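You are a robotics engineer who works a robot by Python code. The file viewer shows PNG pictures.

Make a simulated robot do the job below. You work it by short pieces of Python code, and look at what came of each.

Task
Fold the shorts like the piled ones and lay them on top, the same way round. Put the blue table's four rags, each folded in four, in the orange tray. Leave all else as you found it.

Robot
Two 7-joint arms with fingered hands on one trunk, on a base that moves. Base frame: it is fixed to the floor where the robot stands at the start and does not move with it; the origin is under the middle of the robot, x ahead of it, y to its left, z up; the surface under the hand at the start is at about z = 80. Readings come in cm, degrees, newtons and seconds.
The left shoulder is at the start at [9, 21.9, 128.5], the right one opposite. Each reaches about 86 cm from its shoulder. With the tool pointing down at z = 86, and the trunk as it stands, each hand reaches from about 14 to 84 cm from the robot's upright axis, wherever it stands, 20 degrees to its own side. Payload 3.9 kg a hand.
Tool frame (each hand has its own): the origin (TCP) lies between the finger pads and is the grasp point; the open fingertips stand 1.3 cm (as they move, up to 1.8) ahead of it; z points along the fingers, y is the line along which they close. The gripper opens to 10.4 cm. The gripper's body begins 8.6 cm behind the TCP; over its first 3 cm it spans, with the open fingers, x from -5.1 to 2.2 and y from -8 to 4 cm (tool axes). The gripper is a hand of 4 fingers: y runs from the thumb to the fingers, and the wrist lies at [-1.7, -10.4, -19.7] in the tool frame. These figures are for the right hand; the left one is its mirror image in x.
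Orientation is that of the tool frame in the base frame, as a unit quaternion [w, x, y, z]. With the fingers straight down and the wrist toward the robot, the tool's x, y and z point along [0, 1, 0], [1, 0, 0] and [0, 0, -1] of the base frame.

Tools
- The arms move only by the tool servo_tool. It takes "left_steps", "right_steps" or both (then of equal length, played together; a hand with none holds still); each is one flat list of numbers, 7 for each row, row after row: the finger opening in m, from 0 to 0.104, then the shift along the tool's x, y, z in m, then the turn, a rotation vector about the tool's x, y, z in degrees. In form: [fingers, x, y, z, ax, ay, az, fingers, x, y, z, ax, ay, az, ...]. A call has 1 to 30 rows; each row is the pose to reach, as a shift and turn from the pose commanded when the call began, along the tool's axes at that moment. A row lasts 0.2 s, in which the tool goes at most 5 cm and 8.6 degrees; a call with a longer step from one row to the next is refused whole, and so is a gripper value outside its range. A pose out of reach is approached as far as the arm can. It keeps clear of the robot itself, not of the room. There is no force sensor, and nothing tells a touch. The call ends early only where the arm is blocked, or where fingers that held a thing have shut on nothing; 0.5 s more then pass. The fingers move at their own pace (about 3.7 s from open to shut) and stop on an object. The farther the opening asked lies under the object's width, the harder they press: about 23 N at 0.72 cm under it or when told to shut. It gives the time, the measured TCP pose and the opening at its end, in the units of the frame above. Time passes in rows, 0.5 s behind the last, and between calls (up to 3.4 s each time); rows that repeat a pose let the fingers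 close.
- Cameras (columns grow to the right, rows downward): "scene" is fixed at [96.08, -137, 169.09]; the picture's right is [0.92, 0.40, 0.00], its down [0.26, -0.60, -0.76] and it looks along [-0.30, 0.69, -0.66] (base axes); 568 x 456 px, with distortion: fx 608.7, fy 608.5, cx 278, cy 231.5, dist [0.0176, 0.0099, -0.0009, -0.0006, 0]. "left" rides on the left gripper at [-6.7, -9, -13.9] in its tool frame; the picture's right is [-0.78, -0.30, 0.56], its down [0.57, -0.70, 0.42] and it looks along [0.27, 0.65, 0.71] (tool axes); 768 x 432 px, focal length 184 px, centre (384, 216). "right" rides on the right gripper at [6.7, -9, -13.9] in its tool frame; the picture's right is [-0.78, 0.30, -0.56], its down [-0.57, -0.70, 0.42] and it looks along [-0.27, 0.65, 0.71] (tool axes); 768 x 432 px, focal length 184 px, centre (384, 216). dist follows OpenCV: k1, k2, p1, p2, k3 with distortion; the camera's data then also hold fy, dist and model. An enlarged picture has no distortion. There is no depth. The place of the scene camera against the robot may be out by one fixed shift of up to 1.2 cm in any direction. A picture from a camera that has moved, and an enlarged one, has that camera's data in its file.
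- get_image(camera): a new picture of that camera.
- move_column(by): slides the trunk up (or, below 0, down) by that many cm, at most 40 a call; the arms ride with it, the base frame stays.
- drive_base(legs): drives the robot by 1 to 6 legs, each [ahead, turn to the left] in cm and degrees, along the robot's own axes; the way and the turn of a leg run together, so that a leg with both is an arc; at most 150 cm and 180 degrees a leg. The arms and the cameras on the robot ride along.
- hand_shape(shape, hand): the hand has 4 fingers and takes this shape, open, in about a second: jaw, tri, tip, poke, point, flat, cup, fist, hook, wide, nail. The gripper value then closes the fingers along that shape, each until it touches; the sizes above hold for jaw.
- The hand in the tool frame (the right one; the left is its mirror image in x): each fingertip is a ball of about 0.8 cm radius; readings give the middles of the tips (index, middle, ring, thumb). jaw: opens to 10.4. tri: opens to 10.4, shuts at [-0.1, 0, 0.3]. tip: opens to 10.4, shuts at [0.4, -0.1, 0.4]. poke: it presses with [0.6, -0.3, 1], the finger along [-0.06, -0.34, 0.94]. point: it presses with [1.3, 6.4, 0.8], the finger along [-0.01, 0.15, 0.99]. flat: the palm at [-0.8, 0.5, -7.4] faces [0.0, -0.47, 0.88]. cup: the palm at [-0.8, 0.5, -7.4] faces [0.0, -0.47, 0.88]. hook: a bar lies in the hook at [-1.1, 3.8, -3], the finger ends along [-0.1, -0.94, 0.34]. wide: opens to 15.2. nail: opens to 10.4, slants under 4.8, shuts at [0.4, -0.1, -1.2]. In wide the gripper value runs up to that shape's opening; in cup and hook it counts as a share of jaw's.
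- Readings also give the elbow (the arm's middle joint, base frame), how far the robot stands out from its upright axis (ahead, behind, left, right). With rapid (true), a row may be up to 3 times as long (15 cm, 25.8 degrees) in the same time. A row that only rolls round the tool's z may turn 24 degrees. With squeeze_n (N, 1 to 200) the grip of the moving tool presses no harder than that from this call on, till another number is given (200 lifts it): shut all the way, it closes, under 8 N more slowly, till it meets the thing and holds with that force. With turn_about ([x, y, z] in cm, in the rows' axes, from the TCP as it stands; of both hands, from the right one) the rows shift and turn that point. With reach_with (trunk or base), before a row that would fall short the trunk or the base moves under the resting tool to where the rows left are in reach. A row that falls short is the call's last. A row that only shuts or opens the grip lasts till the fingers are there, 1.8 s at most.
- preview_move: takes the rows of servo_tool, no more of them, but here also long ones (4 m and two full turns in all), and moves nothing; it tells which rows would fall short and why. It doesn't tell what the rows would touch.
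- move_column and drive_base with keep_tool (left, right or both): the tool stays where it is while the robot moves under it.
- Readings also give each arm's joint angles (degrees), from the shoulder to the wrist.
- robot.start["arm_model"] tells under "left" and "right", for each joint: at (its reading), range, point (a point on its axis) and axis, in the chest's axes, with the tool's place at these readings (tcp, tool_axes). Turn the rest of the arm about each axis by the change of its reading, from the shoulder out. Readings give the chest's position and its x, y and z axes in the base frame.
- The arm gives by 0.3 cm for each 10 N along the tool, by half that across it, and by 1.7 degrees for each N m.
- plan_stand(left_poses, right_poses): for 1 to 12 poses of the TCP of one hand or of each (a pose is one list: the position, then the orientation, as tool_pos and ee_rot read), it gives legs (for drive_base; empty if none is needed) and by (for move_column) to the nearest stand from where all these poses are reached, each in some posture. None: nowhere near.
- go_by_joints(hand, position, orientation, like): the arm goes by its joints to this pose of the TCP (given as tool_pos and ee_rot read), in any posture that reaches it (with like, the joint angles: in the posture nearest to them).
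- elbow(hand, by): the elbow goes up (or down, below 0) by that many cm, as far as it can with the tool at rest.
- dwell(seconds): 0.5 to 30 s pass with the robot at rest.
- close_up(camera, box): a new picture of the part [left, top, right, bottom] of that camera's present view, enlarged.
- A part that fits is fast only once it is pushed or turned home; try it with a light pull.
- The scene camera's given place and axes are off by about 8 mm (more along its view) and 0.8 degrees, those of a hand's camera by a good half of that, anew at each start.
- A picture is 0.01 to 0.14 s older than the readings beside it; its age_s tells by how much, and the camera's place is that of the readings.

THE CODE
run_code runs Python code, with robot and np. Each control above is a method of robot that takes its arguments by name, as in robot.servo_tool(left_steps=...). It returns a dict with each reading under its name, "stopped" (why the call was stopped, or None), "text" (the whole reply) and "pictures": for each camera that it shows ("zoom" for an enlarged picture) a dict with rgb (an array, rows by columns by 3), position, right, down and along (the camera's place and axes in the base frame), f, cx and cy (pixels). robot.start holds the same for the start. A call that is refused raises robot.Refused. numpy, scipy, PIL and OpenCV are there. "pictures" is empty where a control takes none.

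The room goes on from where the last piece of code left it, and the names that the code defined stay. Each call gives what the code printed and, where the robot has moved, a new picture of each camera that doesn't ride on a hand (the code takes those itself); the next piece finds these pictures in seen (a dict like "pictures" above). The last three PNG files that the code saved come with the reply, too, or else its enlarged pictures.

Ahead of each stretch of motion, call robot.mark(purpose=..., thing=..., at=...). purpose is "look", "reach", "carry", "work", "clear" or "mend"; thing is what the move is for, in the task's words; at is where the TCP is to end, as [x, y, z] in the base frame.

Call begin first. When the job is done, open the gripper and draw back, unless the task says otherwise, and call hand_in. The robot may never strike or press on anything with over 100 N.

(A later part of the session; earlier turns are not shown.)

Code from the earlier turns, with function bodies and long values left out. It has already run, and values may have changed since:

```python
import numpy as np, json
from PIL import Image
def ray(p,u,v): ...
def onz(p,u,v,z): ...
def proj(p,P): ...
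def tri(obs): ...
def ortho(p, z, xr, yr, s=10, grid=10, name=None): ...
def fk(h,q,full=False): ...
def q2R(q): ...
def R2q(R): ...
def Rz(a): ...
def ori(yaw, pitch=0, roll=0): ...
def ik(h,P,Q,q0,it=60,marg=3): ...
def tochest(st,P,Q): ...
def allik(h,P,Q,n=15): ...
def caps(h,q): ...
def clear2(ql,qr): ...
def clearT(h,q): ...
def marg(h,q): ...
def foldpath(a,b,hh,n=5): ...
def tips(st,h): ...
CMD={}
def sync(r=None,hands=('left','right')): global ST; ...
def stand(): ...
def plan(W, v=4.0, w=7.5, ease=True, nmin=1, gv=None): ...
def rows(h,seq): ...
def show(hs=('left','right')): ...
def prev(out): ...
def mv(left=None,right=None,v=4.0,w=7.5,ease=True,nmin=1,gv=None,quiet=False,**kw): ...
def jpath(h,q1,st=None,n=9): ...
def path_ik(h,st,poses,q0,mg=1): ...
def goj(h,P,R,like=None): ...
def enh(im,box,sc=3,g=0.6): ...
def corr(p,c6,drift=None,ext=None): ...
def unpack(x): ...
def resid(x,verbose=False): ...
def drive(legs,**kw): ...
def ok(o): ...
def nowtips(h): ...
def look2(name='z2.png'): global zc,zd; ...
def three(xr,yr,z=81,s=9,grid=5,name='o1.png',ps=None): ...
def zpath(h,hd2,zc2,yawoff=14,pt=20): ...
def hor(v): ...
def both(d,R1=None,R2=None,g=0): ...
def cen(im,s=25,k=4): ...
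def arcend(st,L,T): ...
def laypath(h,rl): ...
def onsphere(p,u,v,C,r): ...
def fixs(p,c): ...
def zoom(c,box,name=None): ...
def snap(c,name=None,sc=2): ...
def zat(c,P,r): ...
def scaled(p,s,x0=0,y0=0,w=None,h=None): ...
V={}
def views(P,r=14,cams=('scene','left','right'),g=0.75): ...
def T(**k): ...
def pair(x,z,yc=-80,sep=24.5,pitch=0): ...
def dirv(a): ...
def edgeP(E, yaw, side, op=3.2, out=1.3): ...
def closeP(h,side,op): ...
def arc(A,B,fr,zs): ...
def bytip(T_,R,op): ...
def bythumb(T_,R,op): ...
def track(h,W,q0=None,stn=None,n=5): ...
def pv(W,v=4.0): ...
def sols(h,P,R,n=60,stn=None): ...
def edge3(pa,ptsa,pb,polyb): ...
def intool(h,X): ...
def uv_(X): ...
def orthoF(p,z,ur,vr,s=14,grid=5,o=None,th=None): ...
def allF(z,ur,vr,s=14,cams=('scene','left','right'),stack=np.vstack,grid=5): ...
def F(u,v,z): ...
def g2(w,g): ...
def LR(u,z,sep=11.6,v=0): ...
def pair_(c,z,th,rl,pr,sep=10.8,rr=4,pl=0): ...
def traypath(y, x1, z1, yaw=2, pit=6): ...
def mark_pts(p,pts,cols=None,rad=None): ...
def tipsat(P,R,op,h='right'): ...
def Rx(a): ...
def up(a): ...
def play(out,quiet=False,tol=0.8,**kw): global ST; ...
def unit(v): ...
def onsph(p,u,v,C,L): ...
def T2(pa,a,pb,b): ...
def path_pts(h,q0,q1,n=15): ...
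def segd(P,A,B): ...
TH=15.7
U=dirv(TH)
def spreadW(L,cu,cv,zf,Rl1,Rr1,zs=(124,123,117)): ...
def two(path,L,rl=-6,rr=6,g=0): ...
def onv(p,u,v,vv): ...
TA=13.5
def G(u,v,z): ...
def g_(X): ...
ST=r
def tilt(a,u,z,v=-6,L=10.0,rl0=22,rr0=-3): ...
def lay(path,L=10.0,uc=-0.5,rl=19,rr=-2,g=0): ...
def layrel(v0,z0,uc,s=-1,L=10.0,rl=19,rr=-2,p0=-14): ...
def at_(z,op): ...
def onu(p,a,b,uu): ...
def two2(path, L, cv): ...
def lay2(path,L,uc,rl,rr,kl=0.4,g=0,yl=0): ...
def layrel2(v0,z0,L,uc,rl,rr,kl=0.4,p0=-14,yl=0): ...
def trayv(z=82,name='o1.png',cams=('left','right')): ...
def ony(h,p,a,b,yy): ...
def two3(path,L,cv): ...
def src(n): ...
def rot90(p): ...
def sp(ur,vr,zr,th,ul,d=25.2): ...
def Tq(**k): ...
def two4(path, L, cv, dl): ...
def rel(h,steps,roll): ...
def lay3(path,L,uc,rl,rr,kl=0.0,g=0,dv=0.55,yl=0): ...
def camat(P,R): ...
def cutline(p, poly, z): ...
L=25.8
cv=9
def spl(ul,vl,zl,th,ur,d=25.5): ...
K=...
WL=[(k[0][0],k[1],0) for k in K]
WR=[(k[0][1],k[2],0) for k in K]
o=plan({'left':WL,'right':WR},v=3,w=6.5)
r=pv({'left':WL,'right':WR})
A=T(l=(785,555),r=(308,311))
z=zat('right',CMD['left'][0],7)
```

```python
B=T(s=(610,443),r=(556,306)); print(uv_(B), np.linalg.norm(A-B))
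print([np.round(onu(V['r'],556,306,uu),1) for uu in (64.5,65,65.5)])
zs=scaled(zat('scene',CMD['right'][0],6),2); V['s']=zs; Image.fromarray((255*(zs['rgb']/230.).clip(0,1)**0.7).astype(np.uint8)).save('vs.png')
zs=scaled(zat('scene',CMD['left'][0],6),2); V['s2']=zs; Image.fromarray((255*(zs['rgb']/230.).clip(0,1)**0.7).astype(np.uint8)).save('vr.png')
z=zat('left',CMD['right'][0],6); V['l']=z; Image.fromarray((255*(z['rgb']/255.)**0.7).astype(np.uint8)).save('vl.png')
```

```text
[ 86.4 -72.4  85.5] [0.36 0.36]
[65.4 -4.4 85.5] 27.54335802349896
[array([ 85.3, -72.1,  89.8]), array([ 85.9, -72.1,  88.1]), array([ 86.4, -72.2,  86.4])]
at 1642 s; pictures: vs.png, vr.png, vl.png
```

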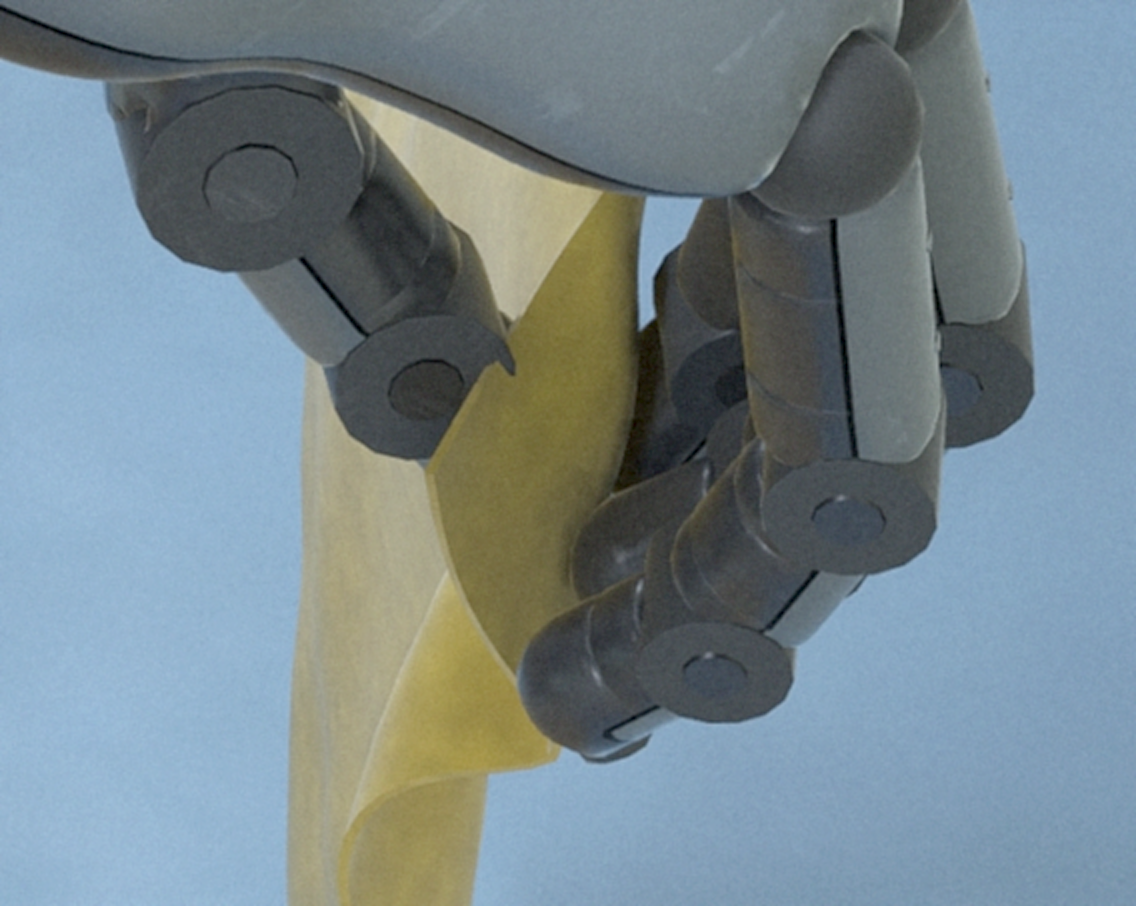

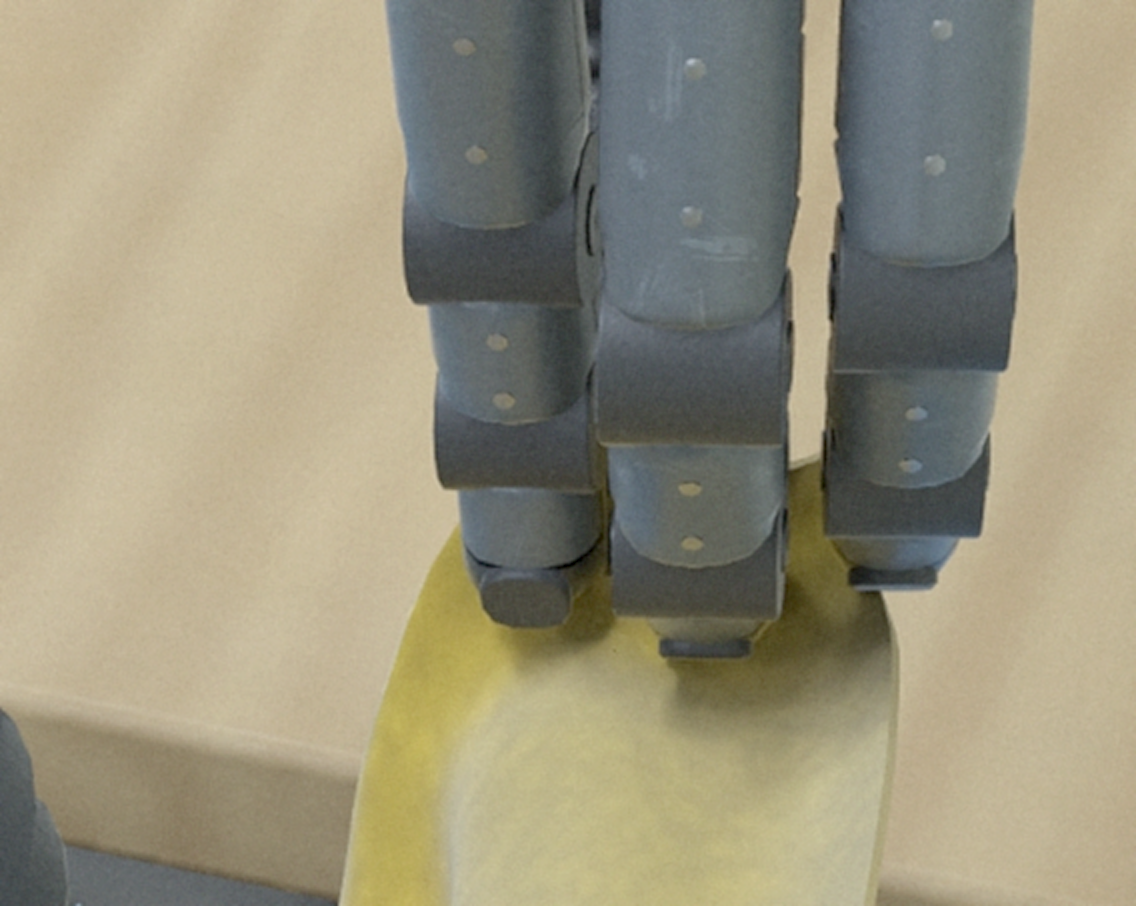

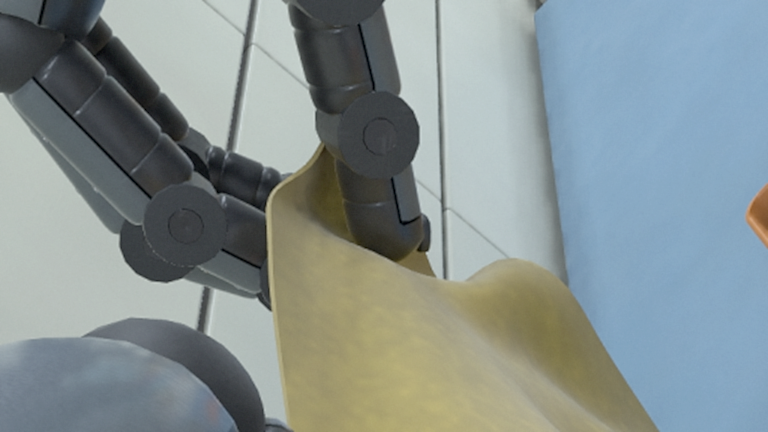

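```python
L=25.4
rowsY=[(64.3,108.2,2.2,0,8,0,8,11,-95),(57.8,103.6,2.2,12,4,0,10,13,-94),(51,97.6,1.8,20,-4,2,12,15,-93),(44.3,91.3,1.4,22,-12,4,13,15,-92)]
WL=[];WR=[]
for u,z,dl,a,pr,yr,rl,pl_,yl in rowsY:
    du,dz=np.sin(np.radians(a))*dl/2,-np.cos(np.radians(a))*dl/2
    WL.append((F(u+du,cv+L/2,z+dz),ori(TH+yl,pl_,rl),0)); WR.append((F(u-du,cv-L/2,z-dz),ori(TH+yr,pr,6),0))
track('left',WL); track('right',WR)
r=pv({'left':WL,'right':WR})
if 'every row is in reach' in r['text']:
    robot.mark(purpose='work',thing='yellow rag',at=[float(x) for x in WR[-1][0]])
    mv(left=WL,right=WR,v=[3,3,2.6,2.2])
    allF(80.4,(40,70),(-12,30),s=16)
```

```text
left [ 78. -48. 107.] [ 63  59 -40  74 120 -83 -71] 0.0
left [ 72. -49. 103.] [ 40  63 -23  95 115 -77 -67] 0.0
left [ 66. -51.  97.] [ 16  63 -11 111 110 -71 -68] 0.0
left [ 59. -53.  91.] [ -3  61  -4 122 104 -66 -72] 0.0
right [ 85. -72. 109.] [ 84  56 -76 111  51 -68  84] 0.0
right [ 79. -74. 105.] [ 77  60 -76 123  47 -73  90] 0.0
right [ 72. -76.  98.] [ 69  61 -77 131  46 -74  92] 0.0
right [ 66. -78.  92.] [ 60  59 -79 135  42 -76  93] 0.0
every row is in reach
left fingertips at the last pose, as now bent (base frame): [[58.8, -53.2, 90.1], [60.7, -53.3, 90.5], [62.1, -52.1, 91.2], [59.8, -52.3, 90.2]]
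right fingertips at the last pose, as now bent (base frame): [[66.2, -76.6, 91.3], [66.7, -78.5, 91.2], [66.9, -80.4, 91.4], [65.4, -77.9, 92.0]]
left [59.4, -53.07, 90.49] err [ 0.17 -0.12 -0.16] rot 0.2 gap 0.0 q [63, 95, -84, 119, 151, -36, -101] tipz [90.03 90.39 91.11 90.14]
right [65.46, -77.77, 91.88] err [-0.14 -0.22 -0.07] rot 0.5 gap 0.56 q [70, 62, -88, 136, 44, -70, 98] tipz [91.31 91.16 91.32 92.02]
at 1646 s; pictures: scene, o1.png
```

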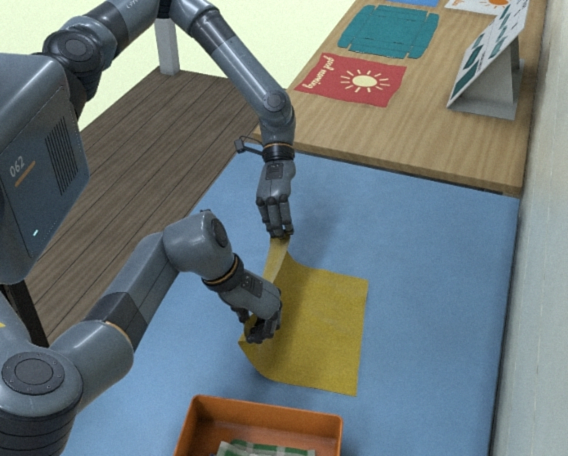

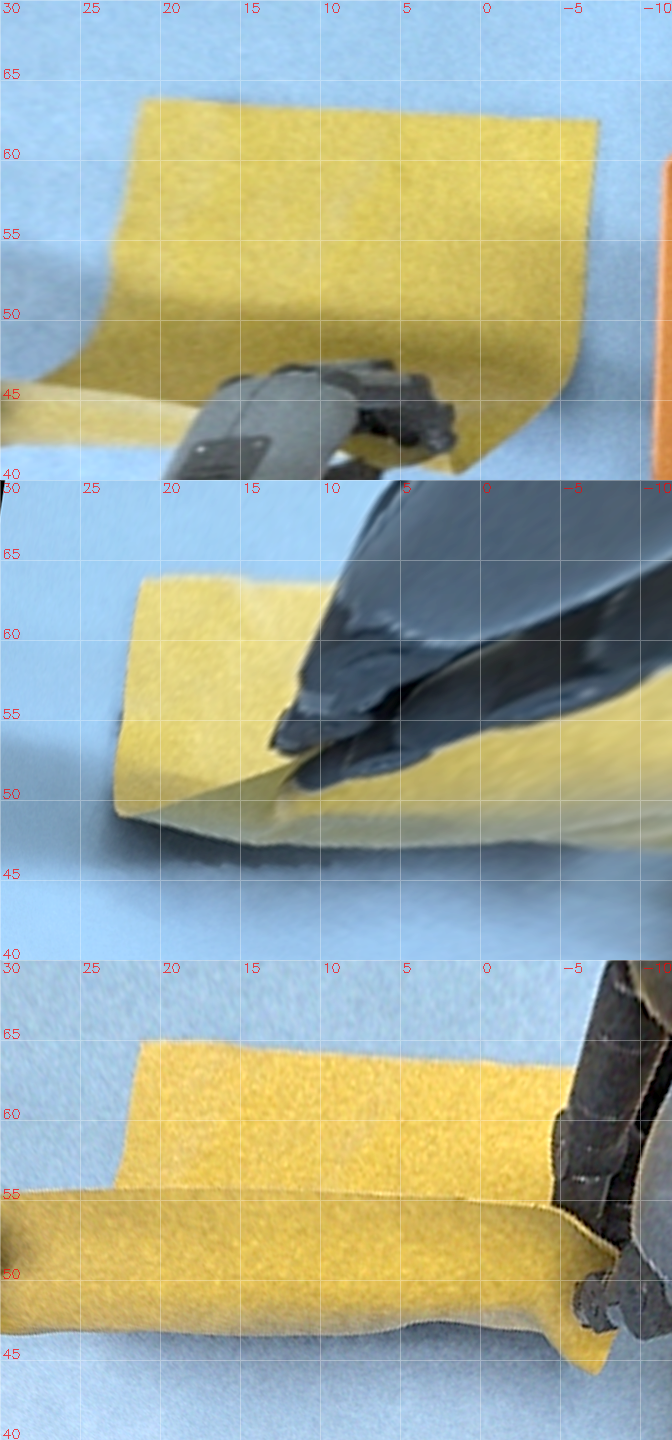

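```python
WL=[(F(u,v,z),ori(TH+y,p,ro),0) for u,v,z,y,p,ro in [(48.5,21.3,91.6,-93,15,9),(54,20.6,90.6,-93,14,4),(58.6,20.1,87.1,-94,13,0),(60.6,19.8,84.3,-95,12,-3),(61.0,19.8,82.8,-95,12,-4)]]
WR=[(F(u,v,z),ori(TH+y,p,6),0) for u,v,z,p,y in [(47.6,-4.0,92.3,-14,3),(52.7,-4.6,91.2,-17,1),(57.1,-5.1,87.6,-20,-1),(59.1,-5.4,84.5,-22,-3),(59.6,-5.4,82.9,-22,-3)]]
track('left',WL); track('right',WR)
r=pv({'left':WL,'right':WR})
if 'every row is in reach' in r['text']:
    robot.mark(purpose='work',thing='yellow rag',at=[float(x) for x in WR[-1][0]])
    mv(left=WL,right=WR,v=[2.2,2.2,2,1.5,1.0])
    allF(80.6,(42,70),(-12,30),s=16); look2()
```

```text
left [ 63. -52.  92.] [ 29  81 -39 111 129 -53 -81] 0.0
left [ 69. -51.  91.] [ 29  59 -27  96 111 -72 -72] 0.0
left [ 73. -51.  87.] [ 39  46 -31  75 106 -81 -77] 0.0
left [ 75. -50.  84.] [ 47  39 -34  58 104 -84 -83] 0.0
left [ 76. -50.  83.] [ 49  36 -35  51 103 -85 -86] 0.0
right [ 69. -77.  92.] [ 65  58 -79 128  50 -72  90] 0.0
right [ 74. -76.  91.] [ 66  54 -77 116  56 -70  83] 0.0
right [ 79. -75.  88.] [ 65  47 -78 101  60 -67  77] 0.0
right [ 81. -75.  84.] [ 63  42 -77  92  61 -66  73] 0.0
right [ 81. -75.  83.] [ 61  40 -76  89  59 -65  72] 0.0
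every row is in reach
left fingertips at the last pose, as now bent (base frame): [[75.0, -50.5, 82.5], [76.9, -50.8, 82.3], [78.6, -49.8, 82.5], [76.1, -49.7, 82.3]]
right fingertips at the last pose, as now bent (base frame): [[81.6, -74.1, 82.1], [81.9, -76.0, 81.9], [81.9, -77.9, 82.2], [80.8, -75.2, 83.0]]
left [75.77, -50.35, 82.61] err [ 0.2  -0.02 -0.19] rot 0.4 gap 0.0 q [65, 42, -75, 45, 140, -74, -96] tipz [82.35 82.15 82.41 82.17]
right [80.86, -75.12, 82.83] err [-0.18 -0.15 -0.07] rot 0.6 gap 0.56 q [69, 42, -88, 90, 65, -58, 76] tipz [82.08 81.95 82.2  82.98]
at 1649 s; pictures: scene, o1.png, z2.png
```

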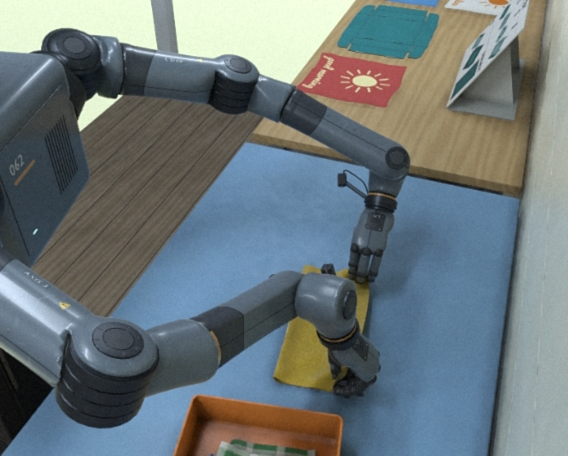

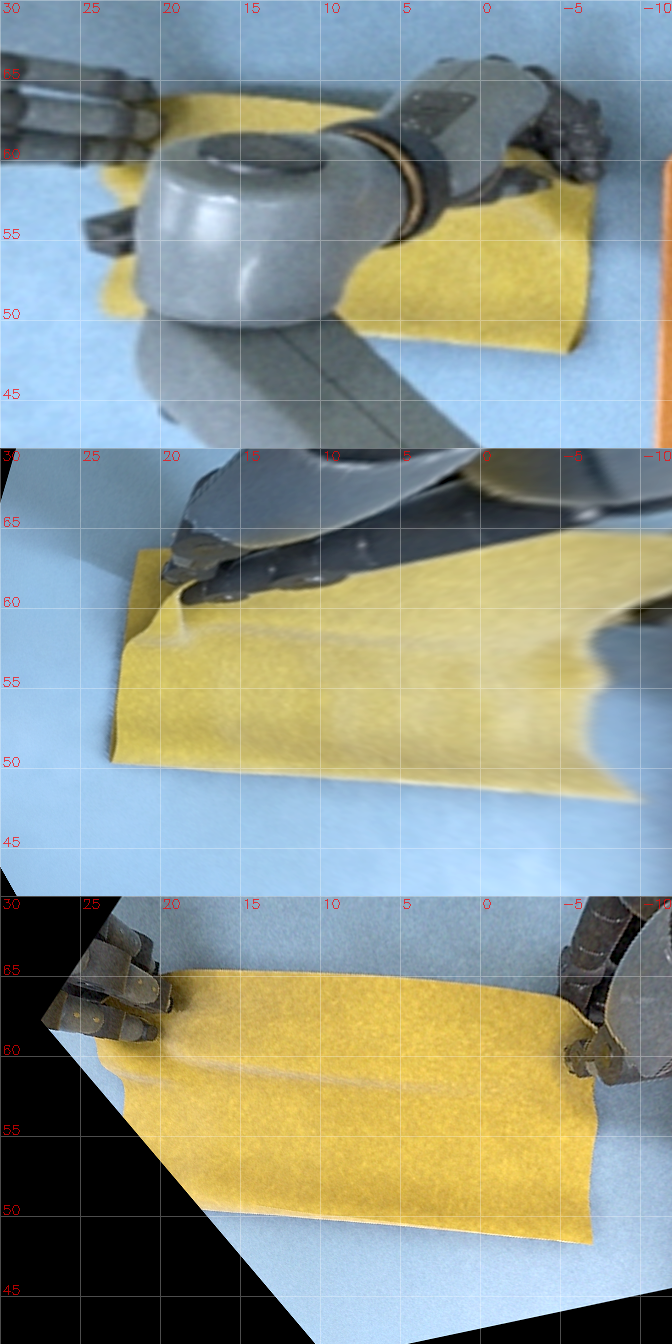

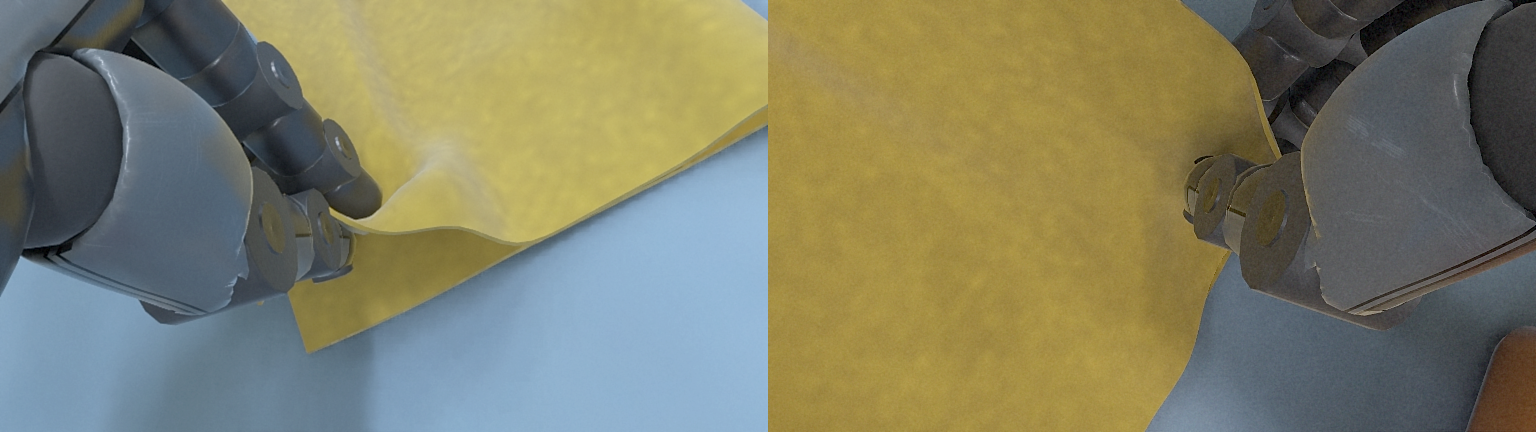

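```python
eu=dirv(TH-4); ev=dirv(TH+86)
Pl,Rl,_=CMD['left']; Pr,Rr,_=CMD['right']
WL=[(Pl+0.7*ev,Rl,1.8),(Pl+2.6*ev+0.1*eu+up(-0.1),ori(TH-95,7,-4),2.4),(Pl+4.6*ev+0.2*eu+up(0.2),ori(TH-95,2,-4),2.4),(Pl+5.4*ev-0.5*eu+up(4),ori(TH-95,2,-2),3.0)]
WR=[(Pr+0.2*eu,Rr,1.8),(Pr+2.6*eu+up(-0.2),ori(TH-3,-16,6),2.4),(Pr+5.0*eu+up(-0.2),ori(TH-3,-10,6),2.4),(Pr+6.0*eu+up(3.2),ori(TH-3,-6,6),3.0)]
WL2=[(F(56,19,92.5),ori(TH-95,2,0),5.0),(F(51.8,9.5,93),ori(TH-94,3,1),6.4)]
WR2=[(F(65,-2,93),ori(TH+42,0,3),5.0),(F(63,5,93),ori(TH+86,3,1),6.4)]
r=pv({'left':WL+WL2,'right':WR+WR2})
if 'every row is in reach' in r['text']:
    robot.mark(purpose='clear',thing='yellow rag',at=[float(x) for x in WR[-1][0]])
    mv(left=WL,right=WR,v=[1,1.2,1.2,2],gv=0.5,quiet=True)
    robot.mark(purpose='reach',thing='yellow rag',at=[float(x) for x in WR2[-1][0]])
    mv(left=WL2,right=WR2,v=3.5)
    allF(80.6,(42,70),(-12,30),s=16)
```

```text
every row is in reach
left fingertips at the last pose, as now bent (base frame): [[69.0, -62.9, 92.6], [70.9, -63.1, 92.4], [72.5, -62.1, 92.9], [70.1, -62.0, 92.5]]
right fingertips at the last pose, as now bent (base frame): [[80.2, -63.2, 92.6], [82.1, -62.9, 92.6], [84.0, -63.0, 92.8], [81.2, -64.3, 93.0]]
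left [69.7, -62.68, 92.84] err [ 0.2   0.06 -0.16] rot 0.3 gap 6.24 q [82, 66, -91, 106, 128, -43, -59] tipz [92.6  92.65 93.09 92.36]
right [81.25, -64.19, 92.93] err [-0.25 -0.15 -0.07] rot 0.5 gap 6.4 q [76, 33, -74, 71, 112, -53, -44] tipz [92.8  92.7  93.09 92.33]
at 1655 s; pictures: scene, o1.png
```

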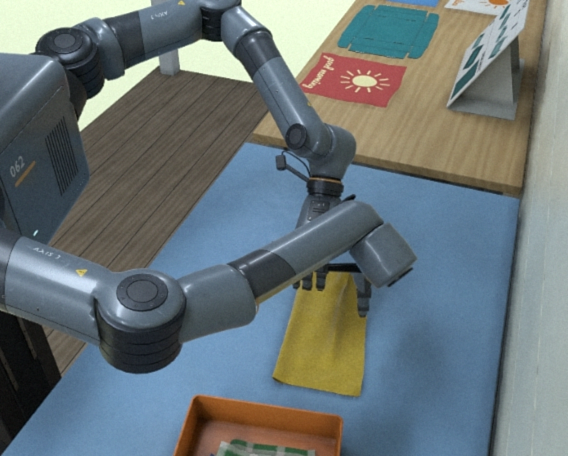

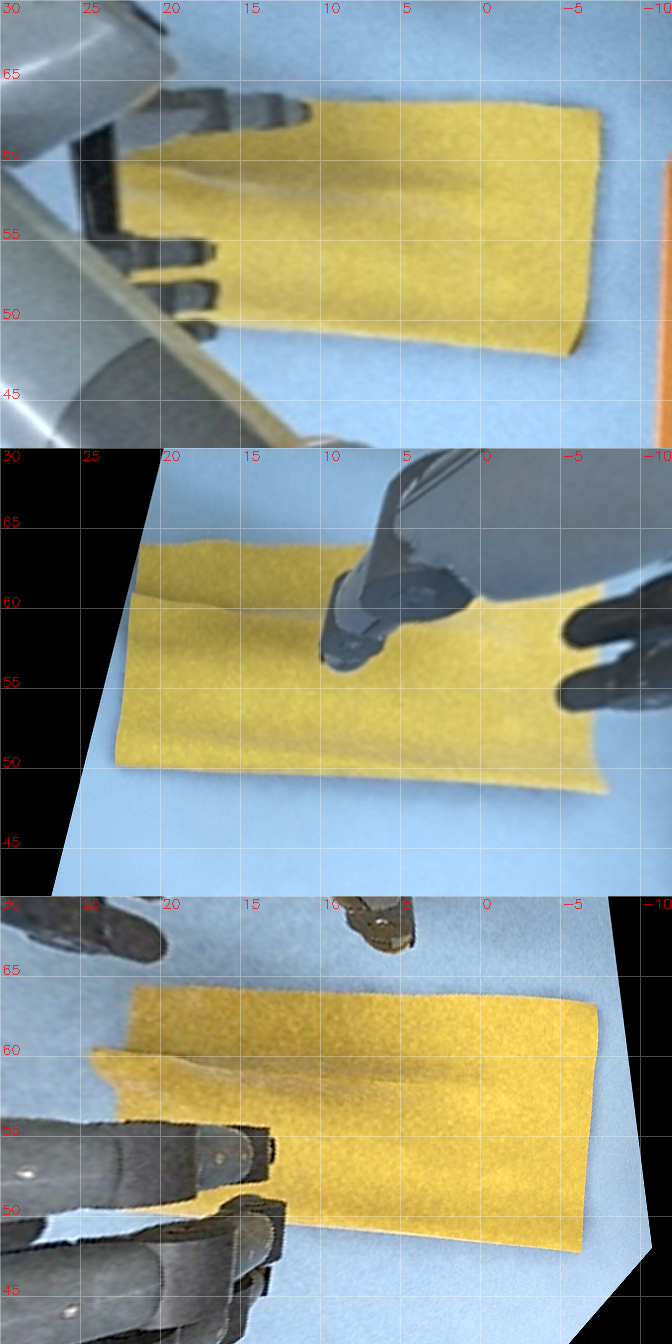

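```python
views(F(60,18,81),r=7,cams=('left','right'))
```

```text
at 1655 s; pictures: vl.png, vr.png
```

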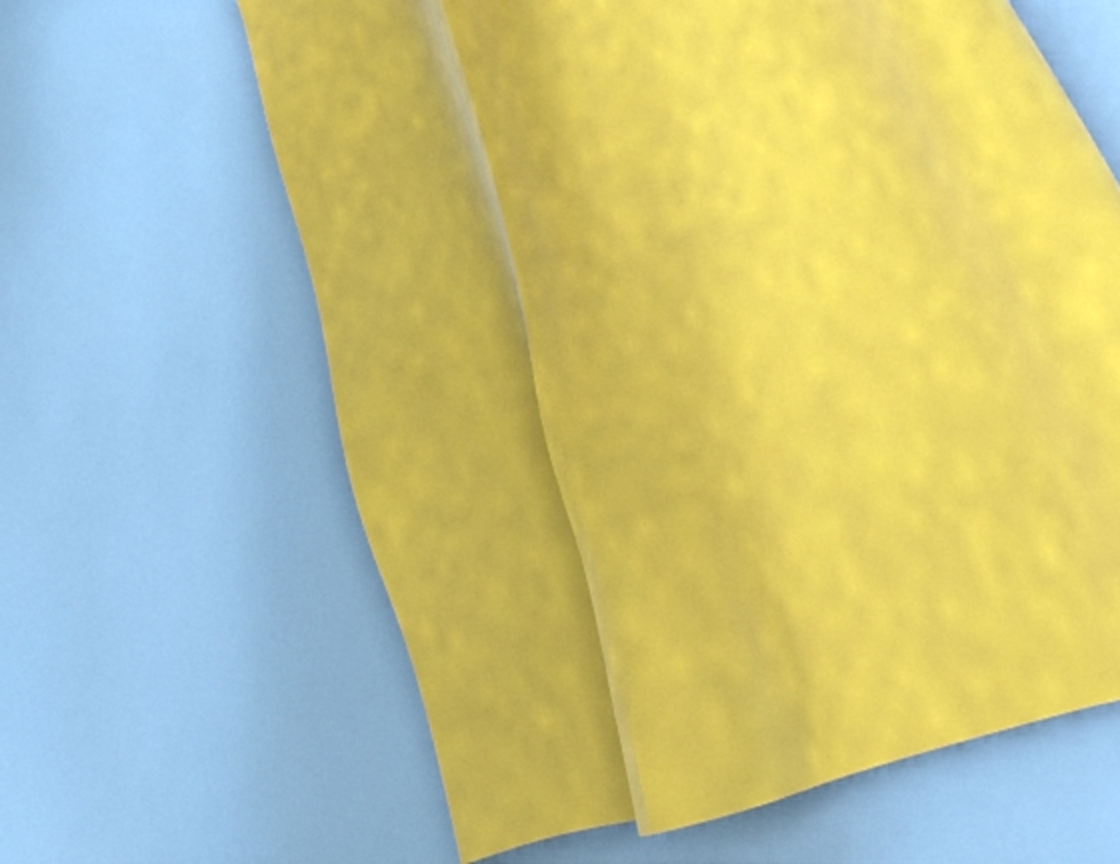

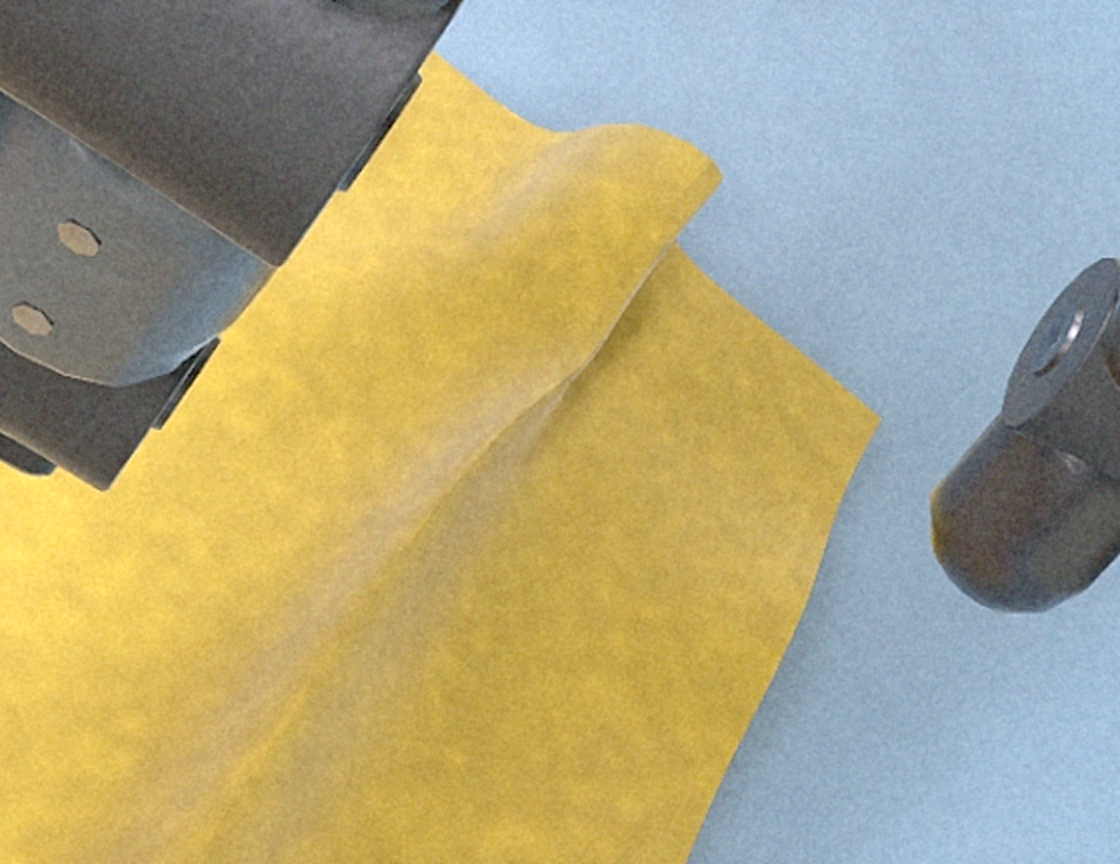

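```python
rot=-4.3
RL=ori(TH-90+rot,3,1); RR=ori(TH+90+rot,3,1)
PL=F(50.9,7.7,81.3); PR=F(61.4,7.45,81.5)
WL=[(PL+up(3),RL,6.4),(PL,RL,6.4)]; WR=[(PR+up(3),RR,6.4),(PR,RR,6.4)]
r=pv({'left':WL,'right':WR})
if 'every row is in reach' in r['text']:
    robot.mark(purpose='reach',thing='yellow rag',at=[float(x) for x in PR])
    mv(left=WL,right=WR,v=[3,1.0])
    look2()
```

```text
every row is in reach
left fingertips at the last pose, as now bent (base frame): [[69.1, -68.7, 80.9], [71.1, -68.3, 81.0], [73.3, -67.9, 81.4], [68.6, -60.7, 80.7]]
right fingertips at the last pose, as now bent (base frame): [[77.2, -58.7, 81.3], [79.3, -58.2, 81.2], [81.4, -57.8, 81.6], [79.8, -66.3, 80.9]]
left [69.33, -64.7, 81.51] err [0.21 0.01 0.21] rot 0.7 gap 6.24 q [73, 55, -95, 98, 122, -34, -63] tipz [81.22 81.29 81.75 80.97]
right [78.97, -62.27, 81.74] err [-0.32 -0.16  0.24] rot 0.7 gap 6.44 q [68, 22, -76, 60, 107, -46, -50] tipz [81.58 81.49 81.88 81.16]
at 1657 s; pictures: scene, z2.png
```

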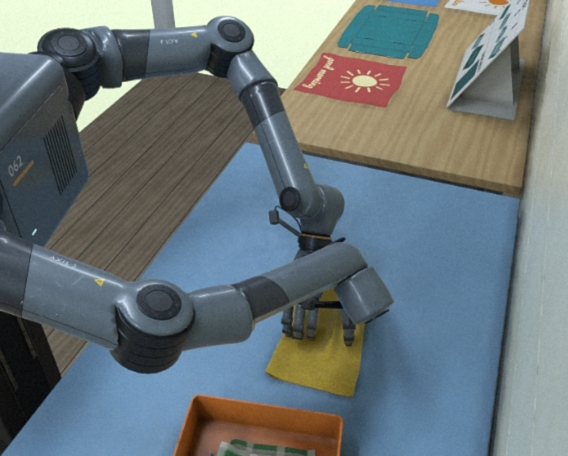

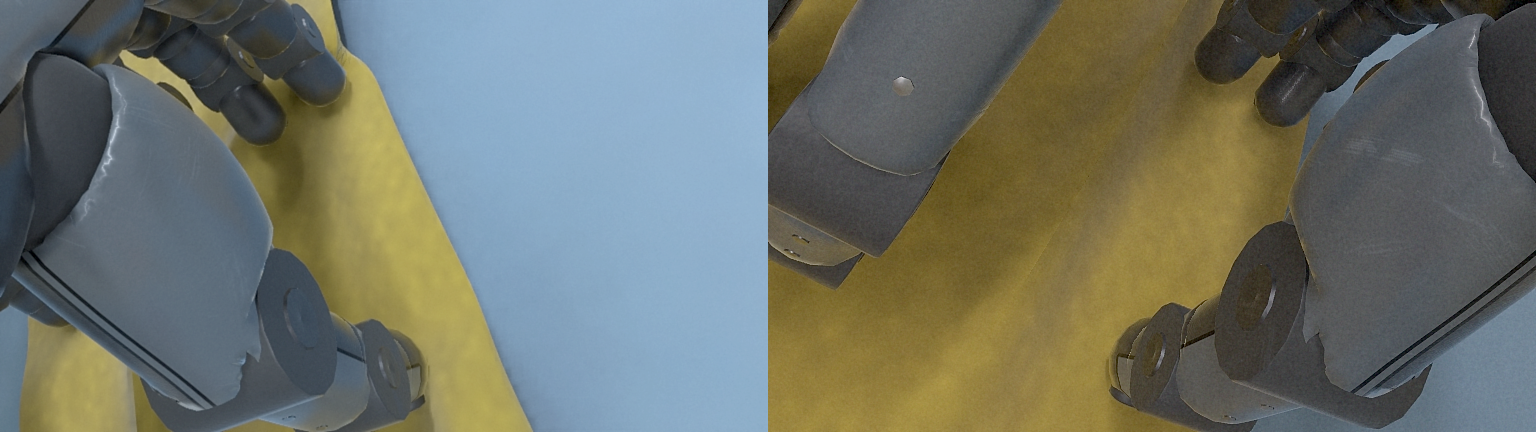

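```python
robot.mark(purpose='work',thing='yellow rag',at=[float(x) for x in PR])
mv(left=[(None,None,0)],right=[(None,None,0)],gv=0.35,ease=False)
for h in ('left','right'): print(h,[uv_(t).tolist() for t in tips(ST,h)])
allF(80.7,(42,70),(-12,30),s=16); look2()
```

```text
left [69.34, -64.67, 81.4] err [0.22 0.04 0.1 ] rot 0.4 gap 0.8 q [72, 56, -94, 98, 122, -34, -64] tipz [81.08 81.21 81.57 81.35]
right [78.93, -62.26, 81.61] err [-0.36 -0.15  0.11] rot 0.6 gap 0.92 q [68, 22, -76, 60, 107, -46, -50] tipz [81.42 81.21 81.53 81.59]
left [[50.2, 6.4, 81.1], [52.2, 6.4, 81.2], [54.0, 6.6, 81.6], [51.1, 8.2, 81.3]]
right [[60.3, 8.5, 81.4], [62.1, 8.7, 81.2], [64.1, 8.0, 81.5], [61.2, 6.7, 81.6]]
at 1667 s; pictures: scene, o1.png, z2.png
```

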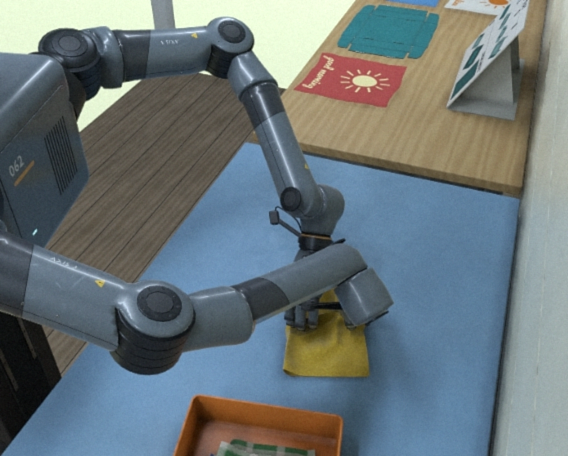

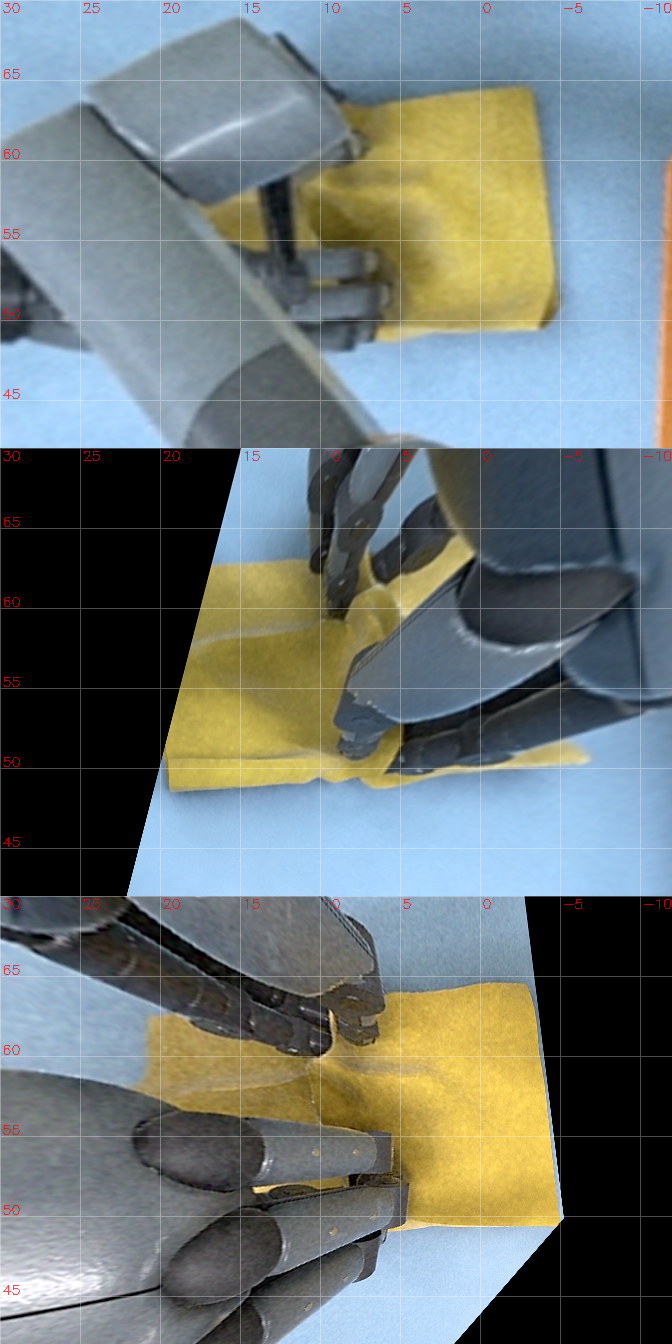

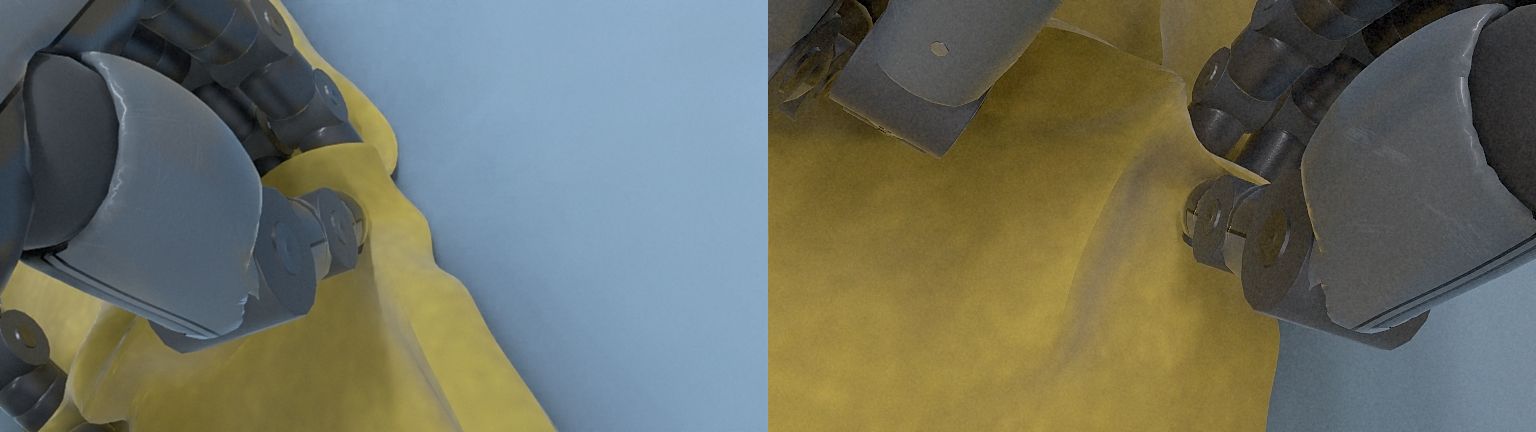

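```python
L=10.6
a,b=lay3([(23,98,0)],L,-0.5,7,-5,dv=0.3)
WL=[(PL+up(4),ori(TH-90+rot,2,2),0),(PL+up(14)-0.8*U,ori(TH-90+rot+1,1,4),0)]+a
WR=[(PR+up(3.8),ori(TH+90+rot,2,0),0),(PR+up(13.8)-0.8*U,ori(TH+90+rot+1,1,-2),0)]+b
r=pv({'left':WL,'right':WR})
if 'every row is in reach' in r['text']:
    robot.mark(purpose='carry',thing='yellow rag',at=[float(x) for x in WR[-1][0]])
    mv(left=WL,right=WR,v=[1.5,2.5,2.5])
    views(G(-0.5,23,90),r=12)
```

```text
every row is in reach
left fingertips at the last pose, as now bent (base frame): [[65.9, -81.5, 97.4], [67.7, -80.9, 97.6], [69.4, -80.3, 98.2], [66.2, -79.6, 97.8]]
right fingertips at the last pose, as now bent (base frame): [[75.4, -77.5, 97.6], [77.2, -76.8, 97.6], [79.1, -76.9, 98.1], [76.7, -78.9, 98.0]]
left [66.3, -80.11, 97.85] err [ 0.18 -0.01 -0.15] rot 0.3 gap 0.6 q [106, 52, -107, 126, 90, -22, -1] tipz [97.33 97.62 98.16 97.7 ]
right [76.3, -78.45, 97.94] err [-0.27 -0.24 -0.06] rot 0.4 gap 0.4 q [74, 67, -75, 112, 108, -48, -38] tipz [97.31 97.65 98.11 97.78]
at 1673 s; pictures: scene, vs.png, vl.png, vr.png
```

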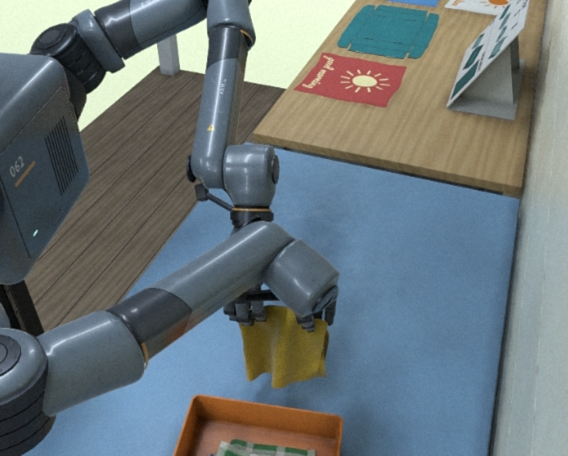

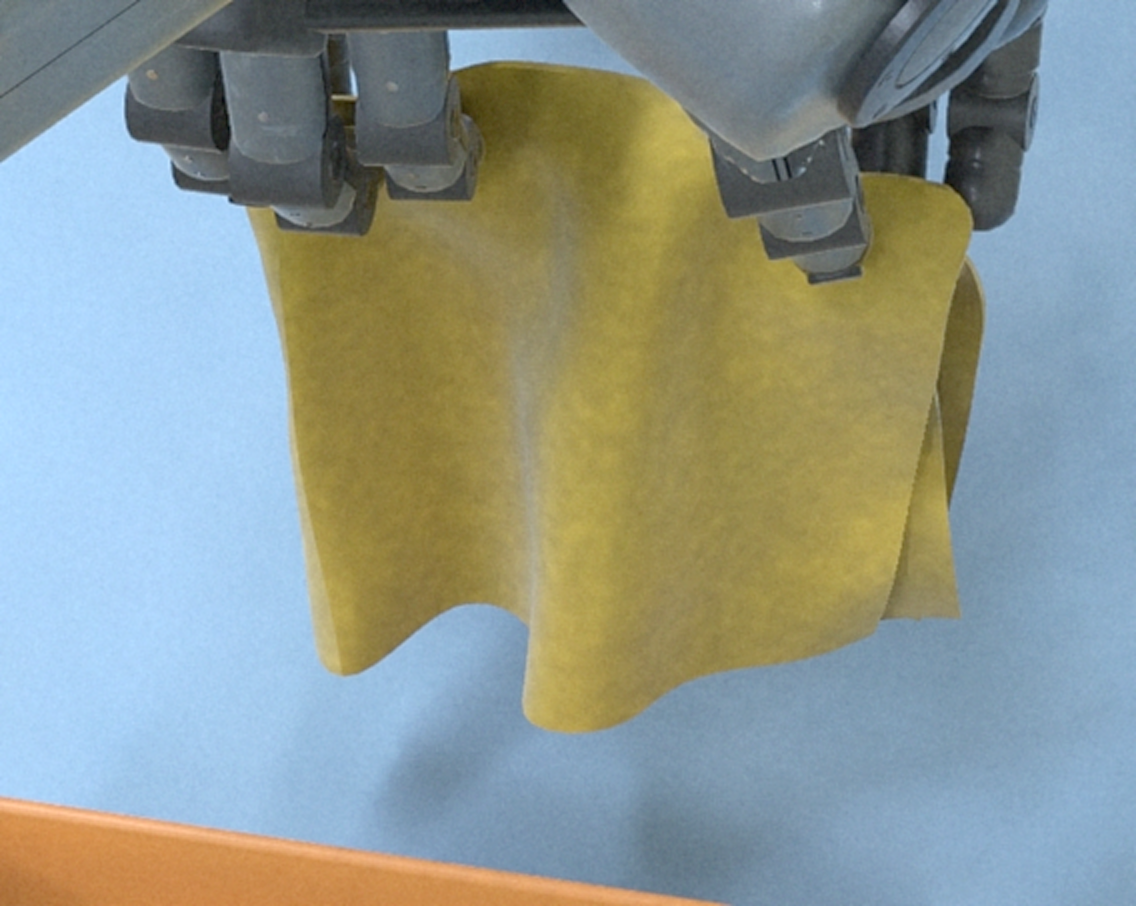

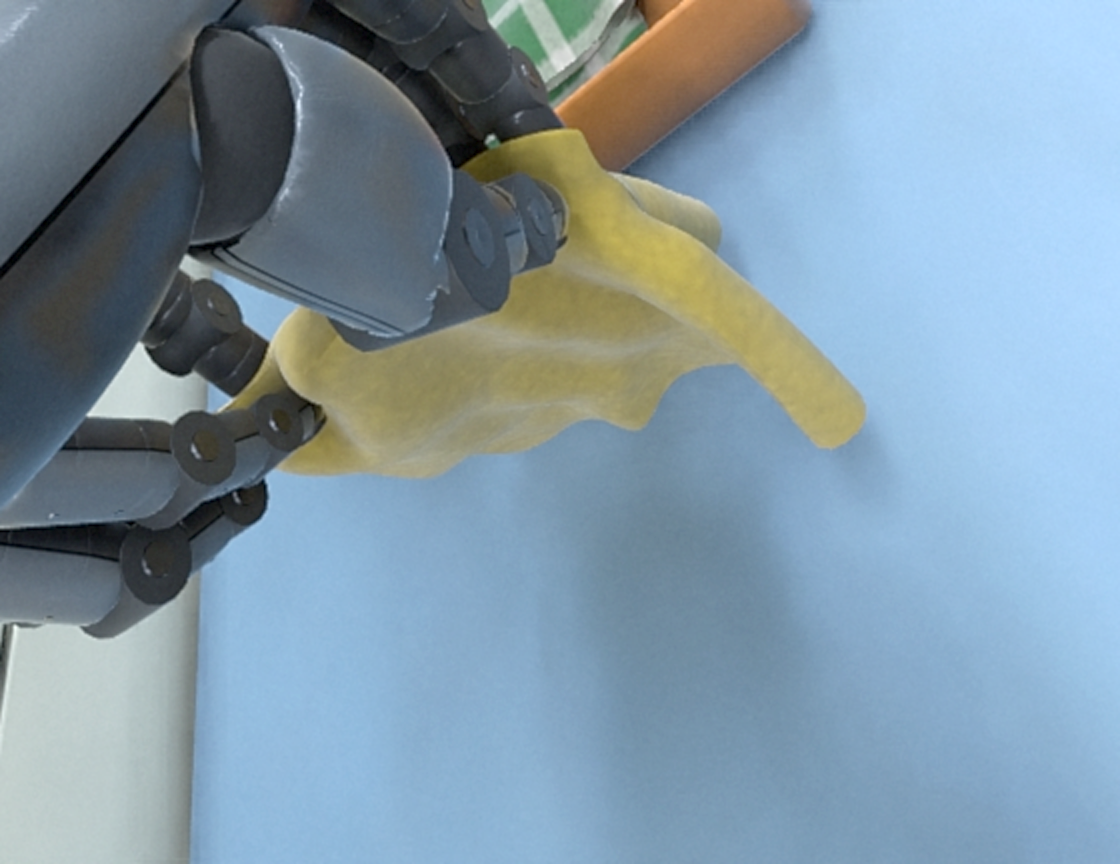

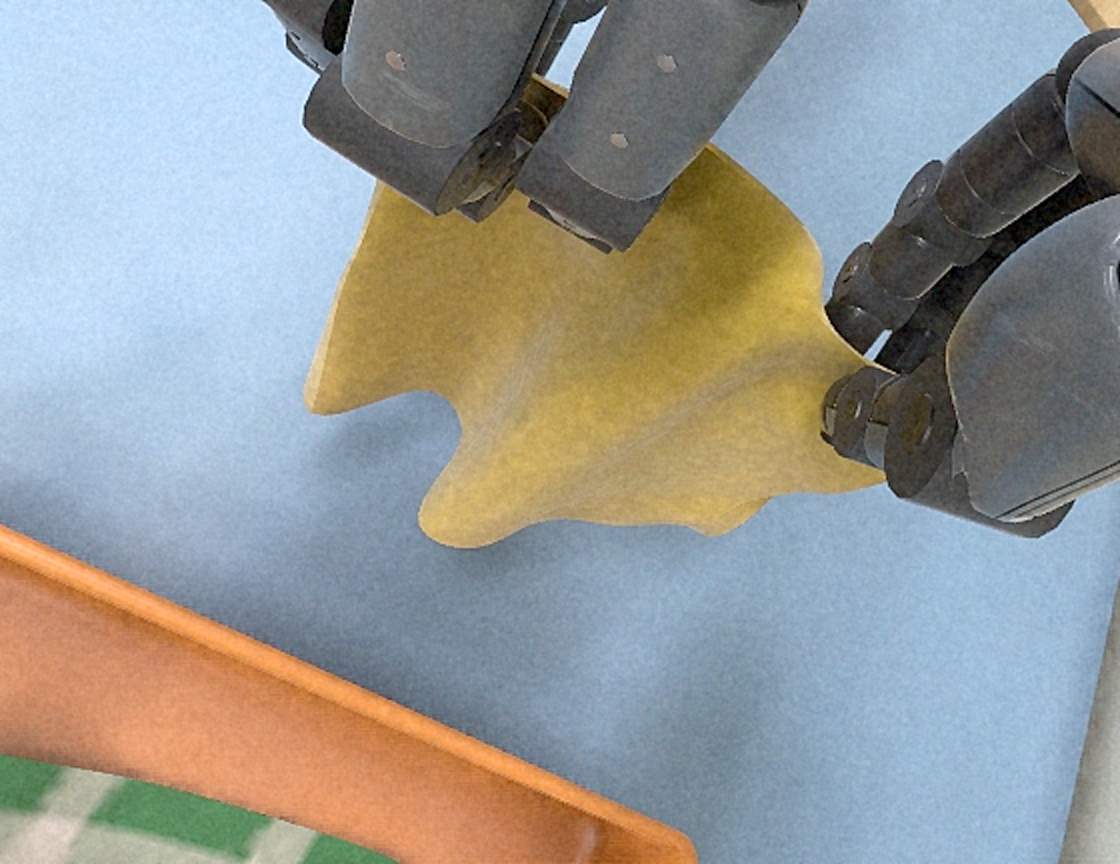

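```python
L=11.0
path=[(19,96.2,-1),(15,95.4,-3),(10.5,94.4,-6),(6,92.4,-9),(2,90.2,-11),(-1.5,88.3,-12),(-4.8,87.1,-14)]
WL,WR=lay3(path,L,-0.6,7,-5,dv=0.3)
RLs=[];RRs=[]
for dv,dz,p,pl_,g in [(0.2,0.0,-14,1,1.9),(1.8,-0.1,-8,5,2.6),(3.2,0.2,0,9,2.6)]:
    RLs.append((G(-0.6-L/2,-4.8-dv+0.3,87.1+dz+0.35),ori(TA-90,pl_,7),g)); RRs.append((G(-0.6+L/2,-4.8-dv-0.3,87.1+dz),ori(TA+90,-p,-5),g))
track('left',WL+RLs)
r=pv({'left':WL+RLs,'right':WR+RRs})
if 'every row is in reach' in r['text']:
    robot.mark(purpose='carry',thing='yellow rag',at=[float(x) for x in WR[-1][0]])
    mv(left=WL,right=WR,v=[2,2,2,1.8,1.6,1.4,1.0])
    views(G(-0.5,2,85),r=13,cams=('left','right'))
    z=zoom('scene',[170,385,360,456]); Image.fromarray(z['rgb']).save('vs.png')
```

```text
left [ 67. -84.  96.] [ 85  47 -88 122  75 -38   4] 0.0
left [ 68. -88.  95.] [ 76  37 -81 116  70 -46   4] 0.0
left [ 69. -92.  94.] [ 73  27 -78 109  66 -50   4] 0.0
left [ 70. -97.  92.] [ 71  17 -78  99  62 -51   4] 0.0
left [  71. -101.   90.] [ 71   9 -79  89  61 -49   3] 0.0
left [  72. -104.   88.] [ 73   1 -81  79  62 -46   1] 0.0
left [  72. -107.   87.] [ 76  -6 -83  69  66 -42   0] 0.0
left [  72. -107.   87.] [ 77  -6 -84  70  67 -41   0] 0.0
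left [  73. -109.   87.] [ 76  -7 -84  68  66 -36   0] 0.0
left [  73. -110.   88.] [ 75  -8 -84  66  66 -32   0] 0.0
every row is in reach
left fingertips at the last pose, as now bent (base frame): [[72.8, -111.7, 87.0], [74.6, -111.1, 87.2], [76.3, -110.3, 87.7], [73.2, -109.9, 87.2]]
right fingertips at the last pose, as now bent (base frame): [[82.9, -107.6, 86.7], [84.7, -107.0, 86.9], [86.7, -107.2, 87.4], [84.3, -109.0, 87.2]]
left [72.74, -107.11, 86.85] err [ 0.42  0.09 -0.25] rot 0.2 gap 0.56 q [90, -6, -97, 68, 82, -30, 4] tipz [86.33 86.62 87.17 86.7 ]
right [82.99, -105.53, 86.95] err [-0.17 -0.31 -0.15] rot 0.7 gap 0.4 q [45, 77, -61, 76, 144, -68, -102] tipz [86.6  86.96 87.27 86.66]
at 1677 s; pictures: scene, vl.png, vr.png, vs.png
```

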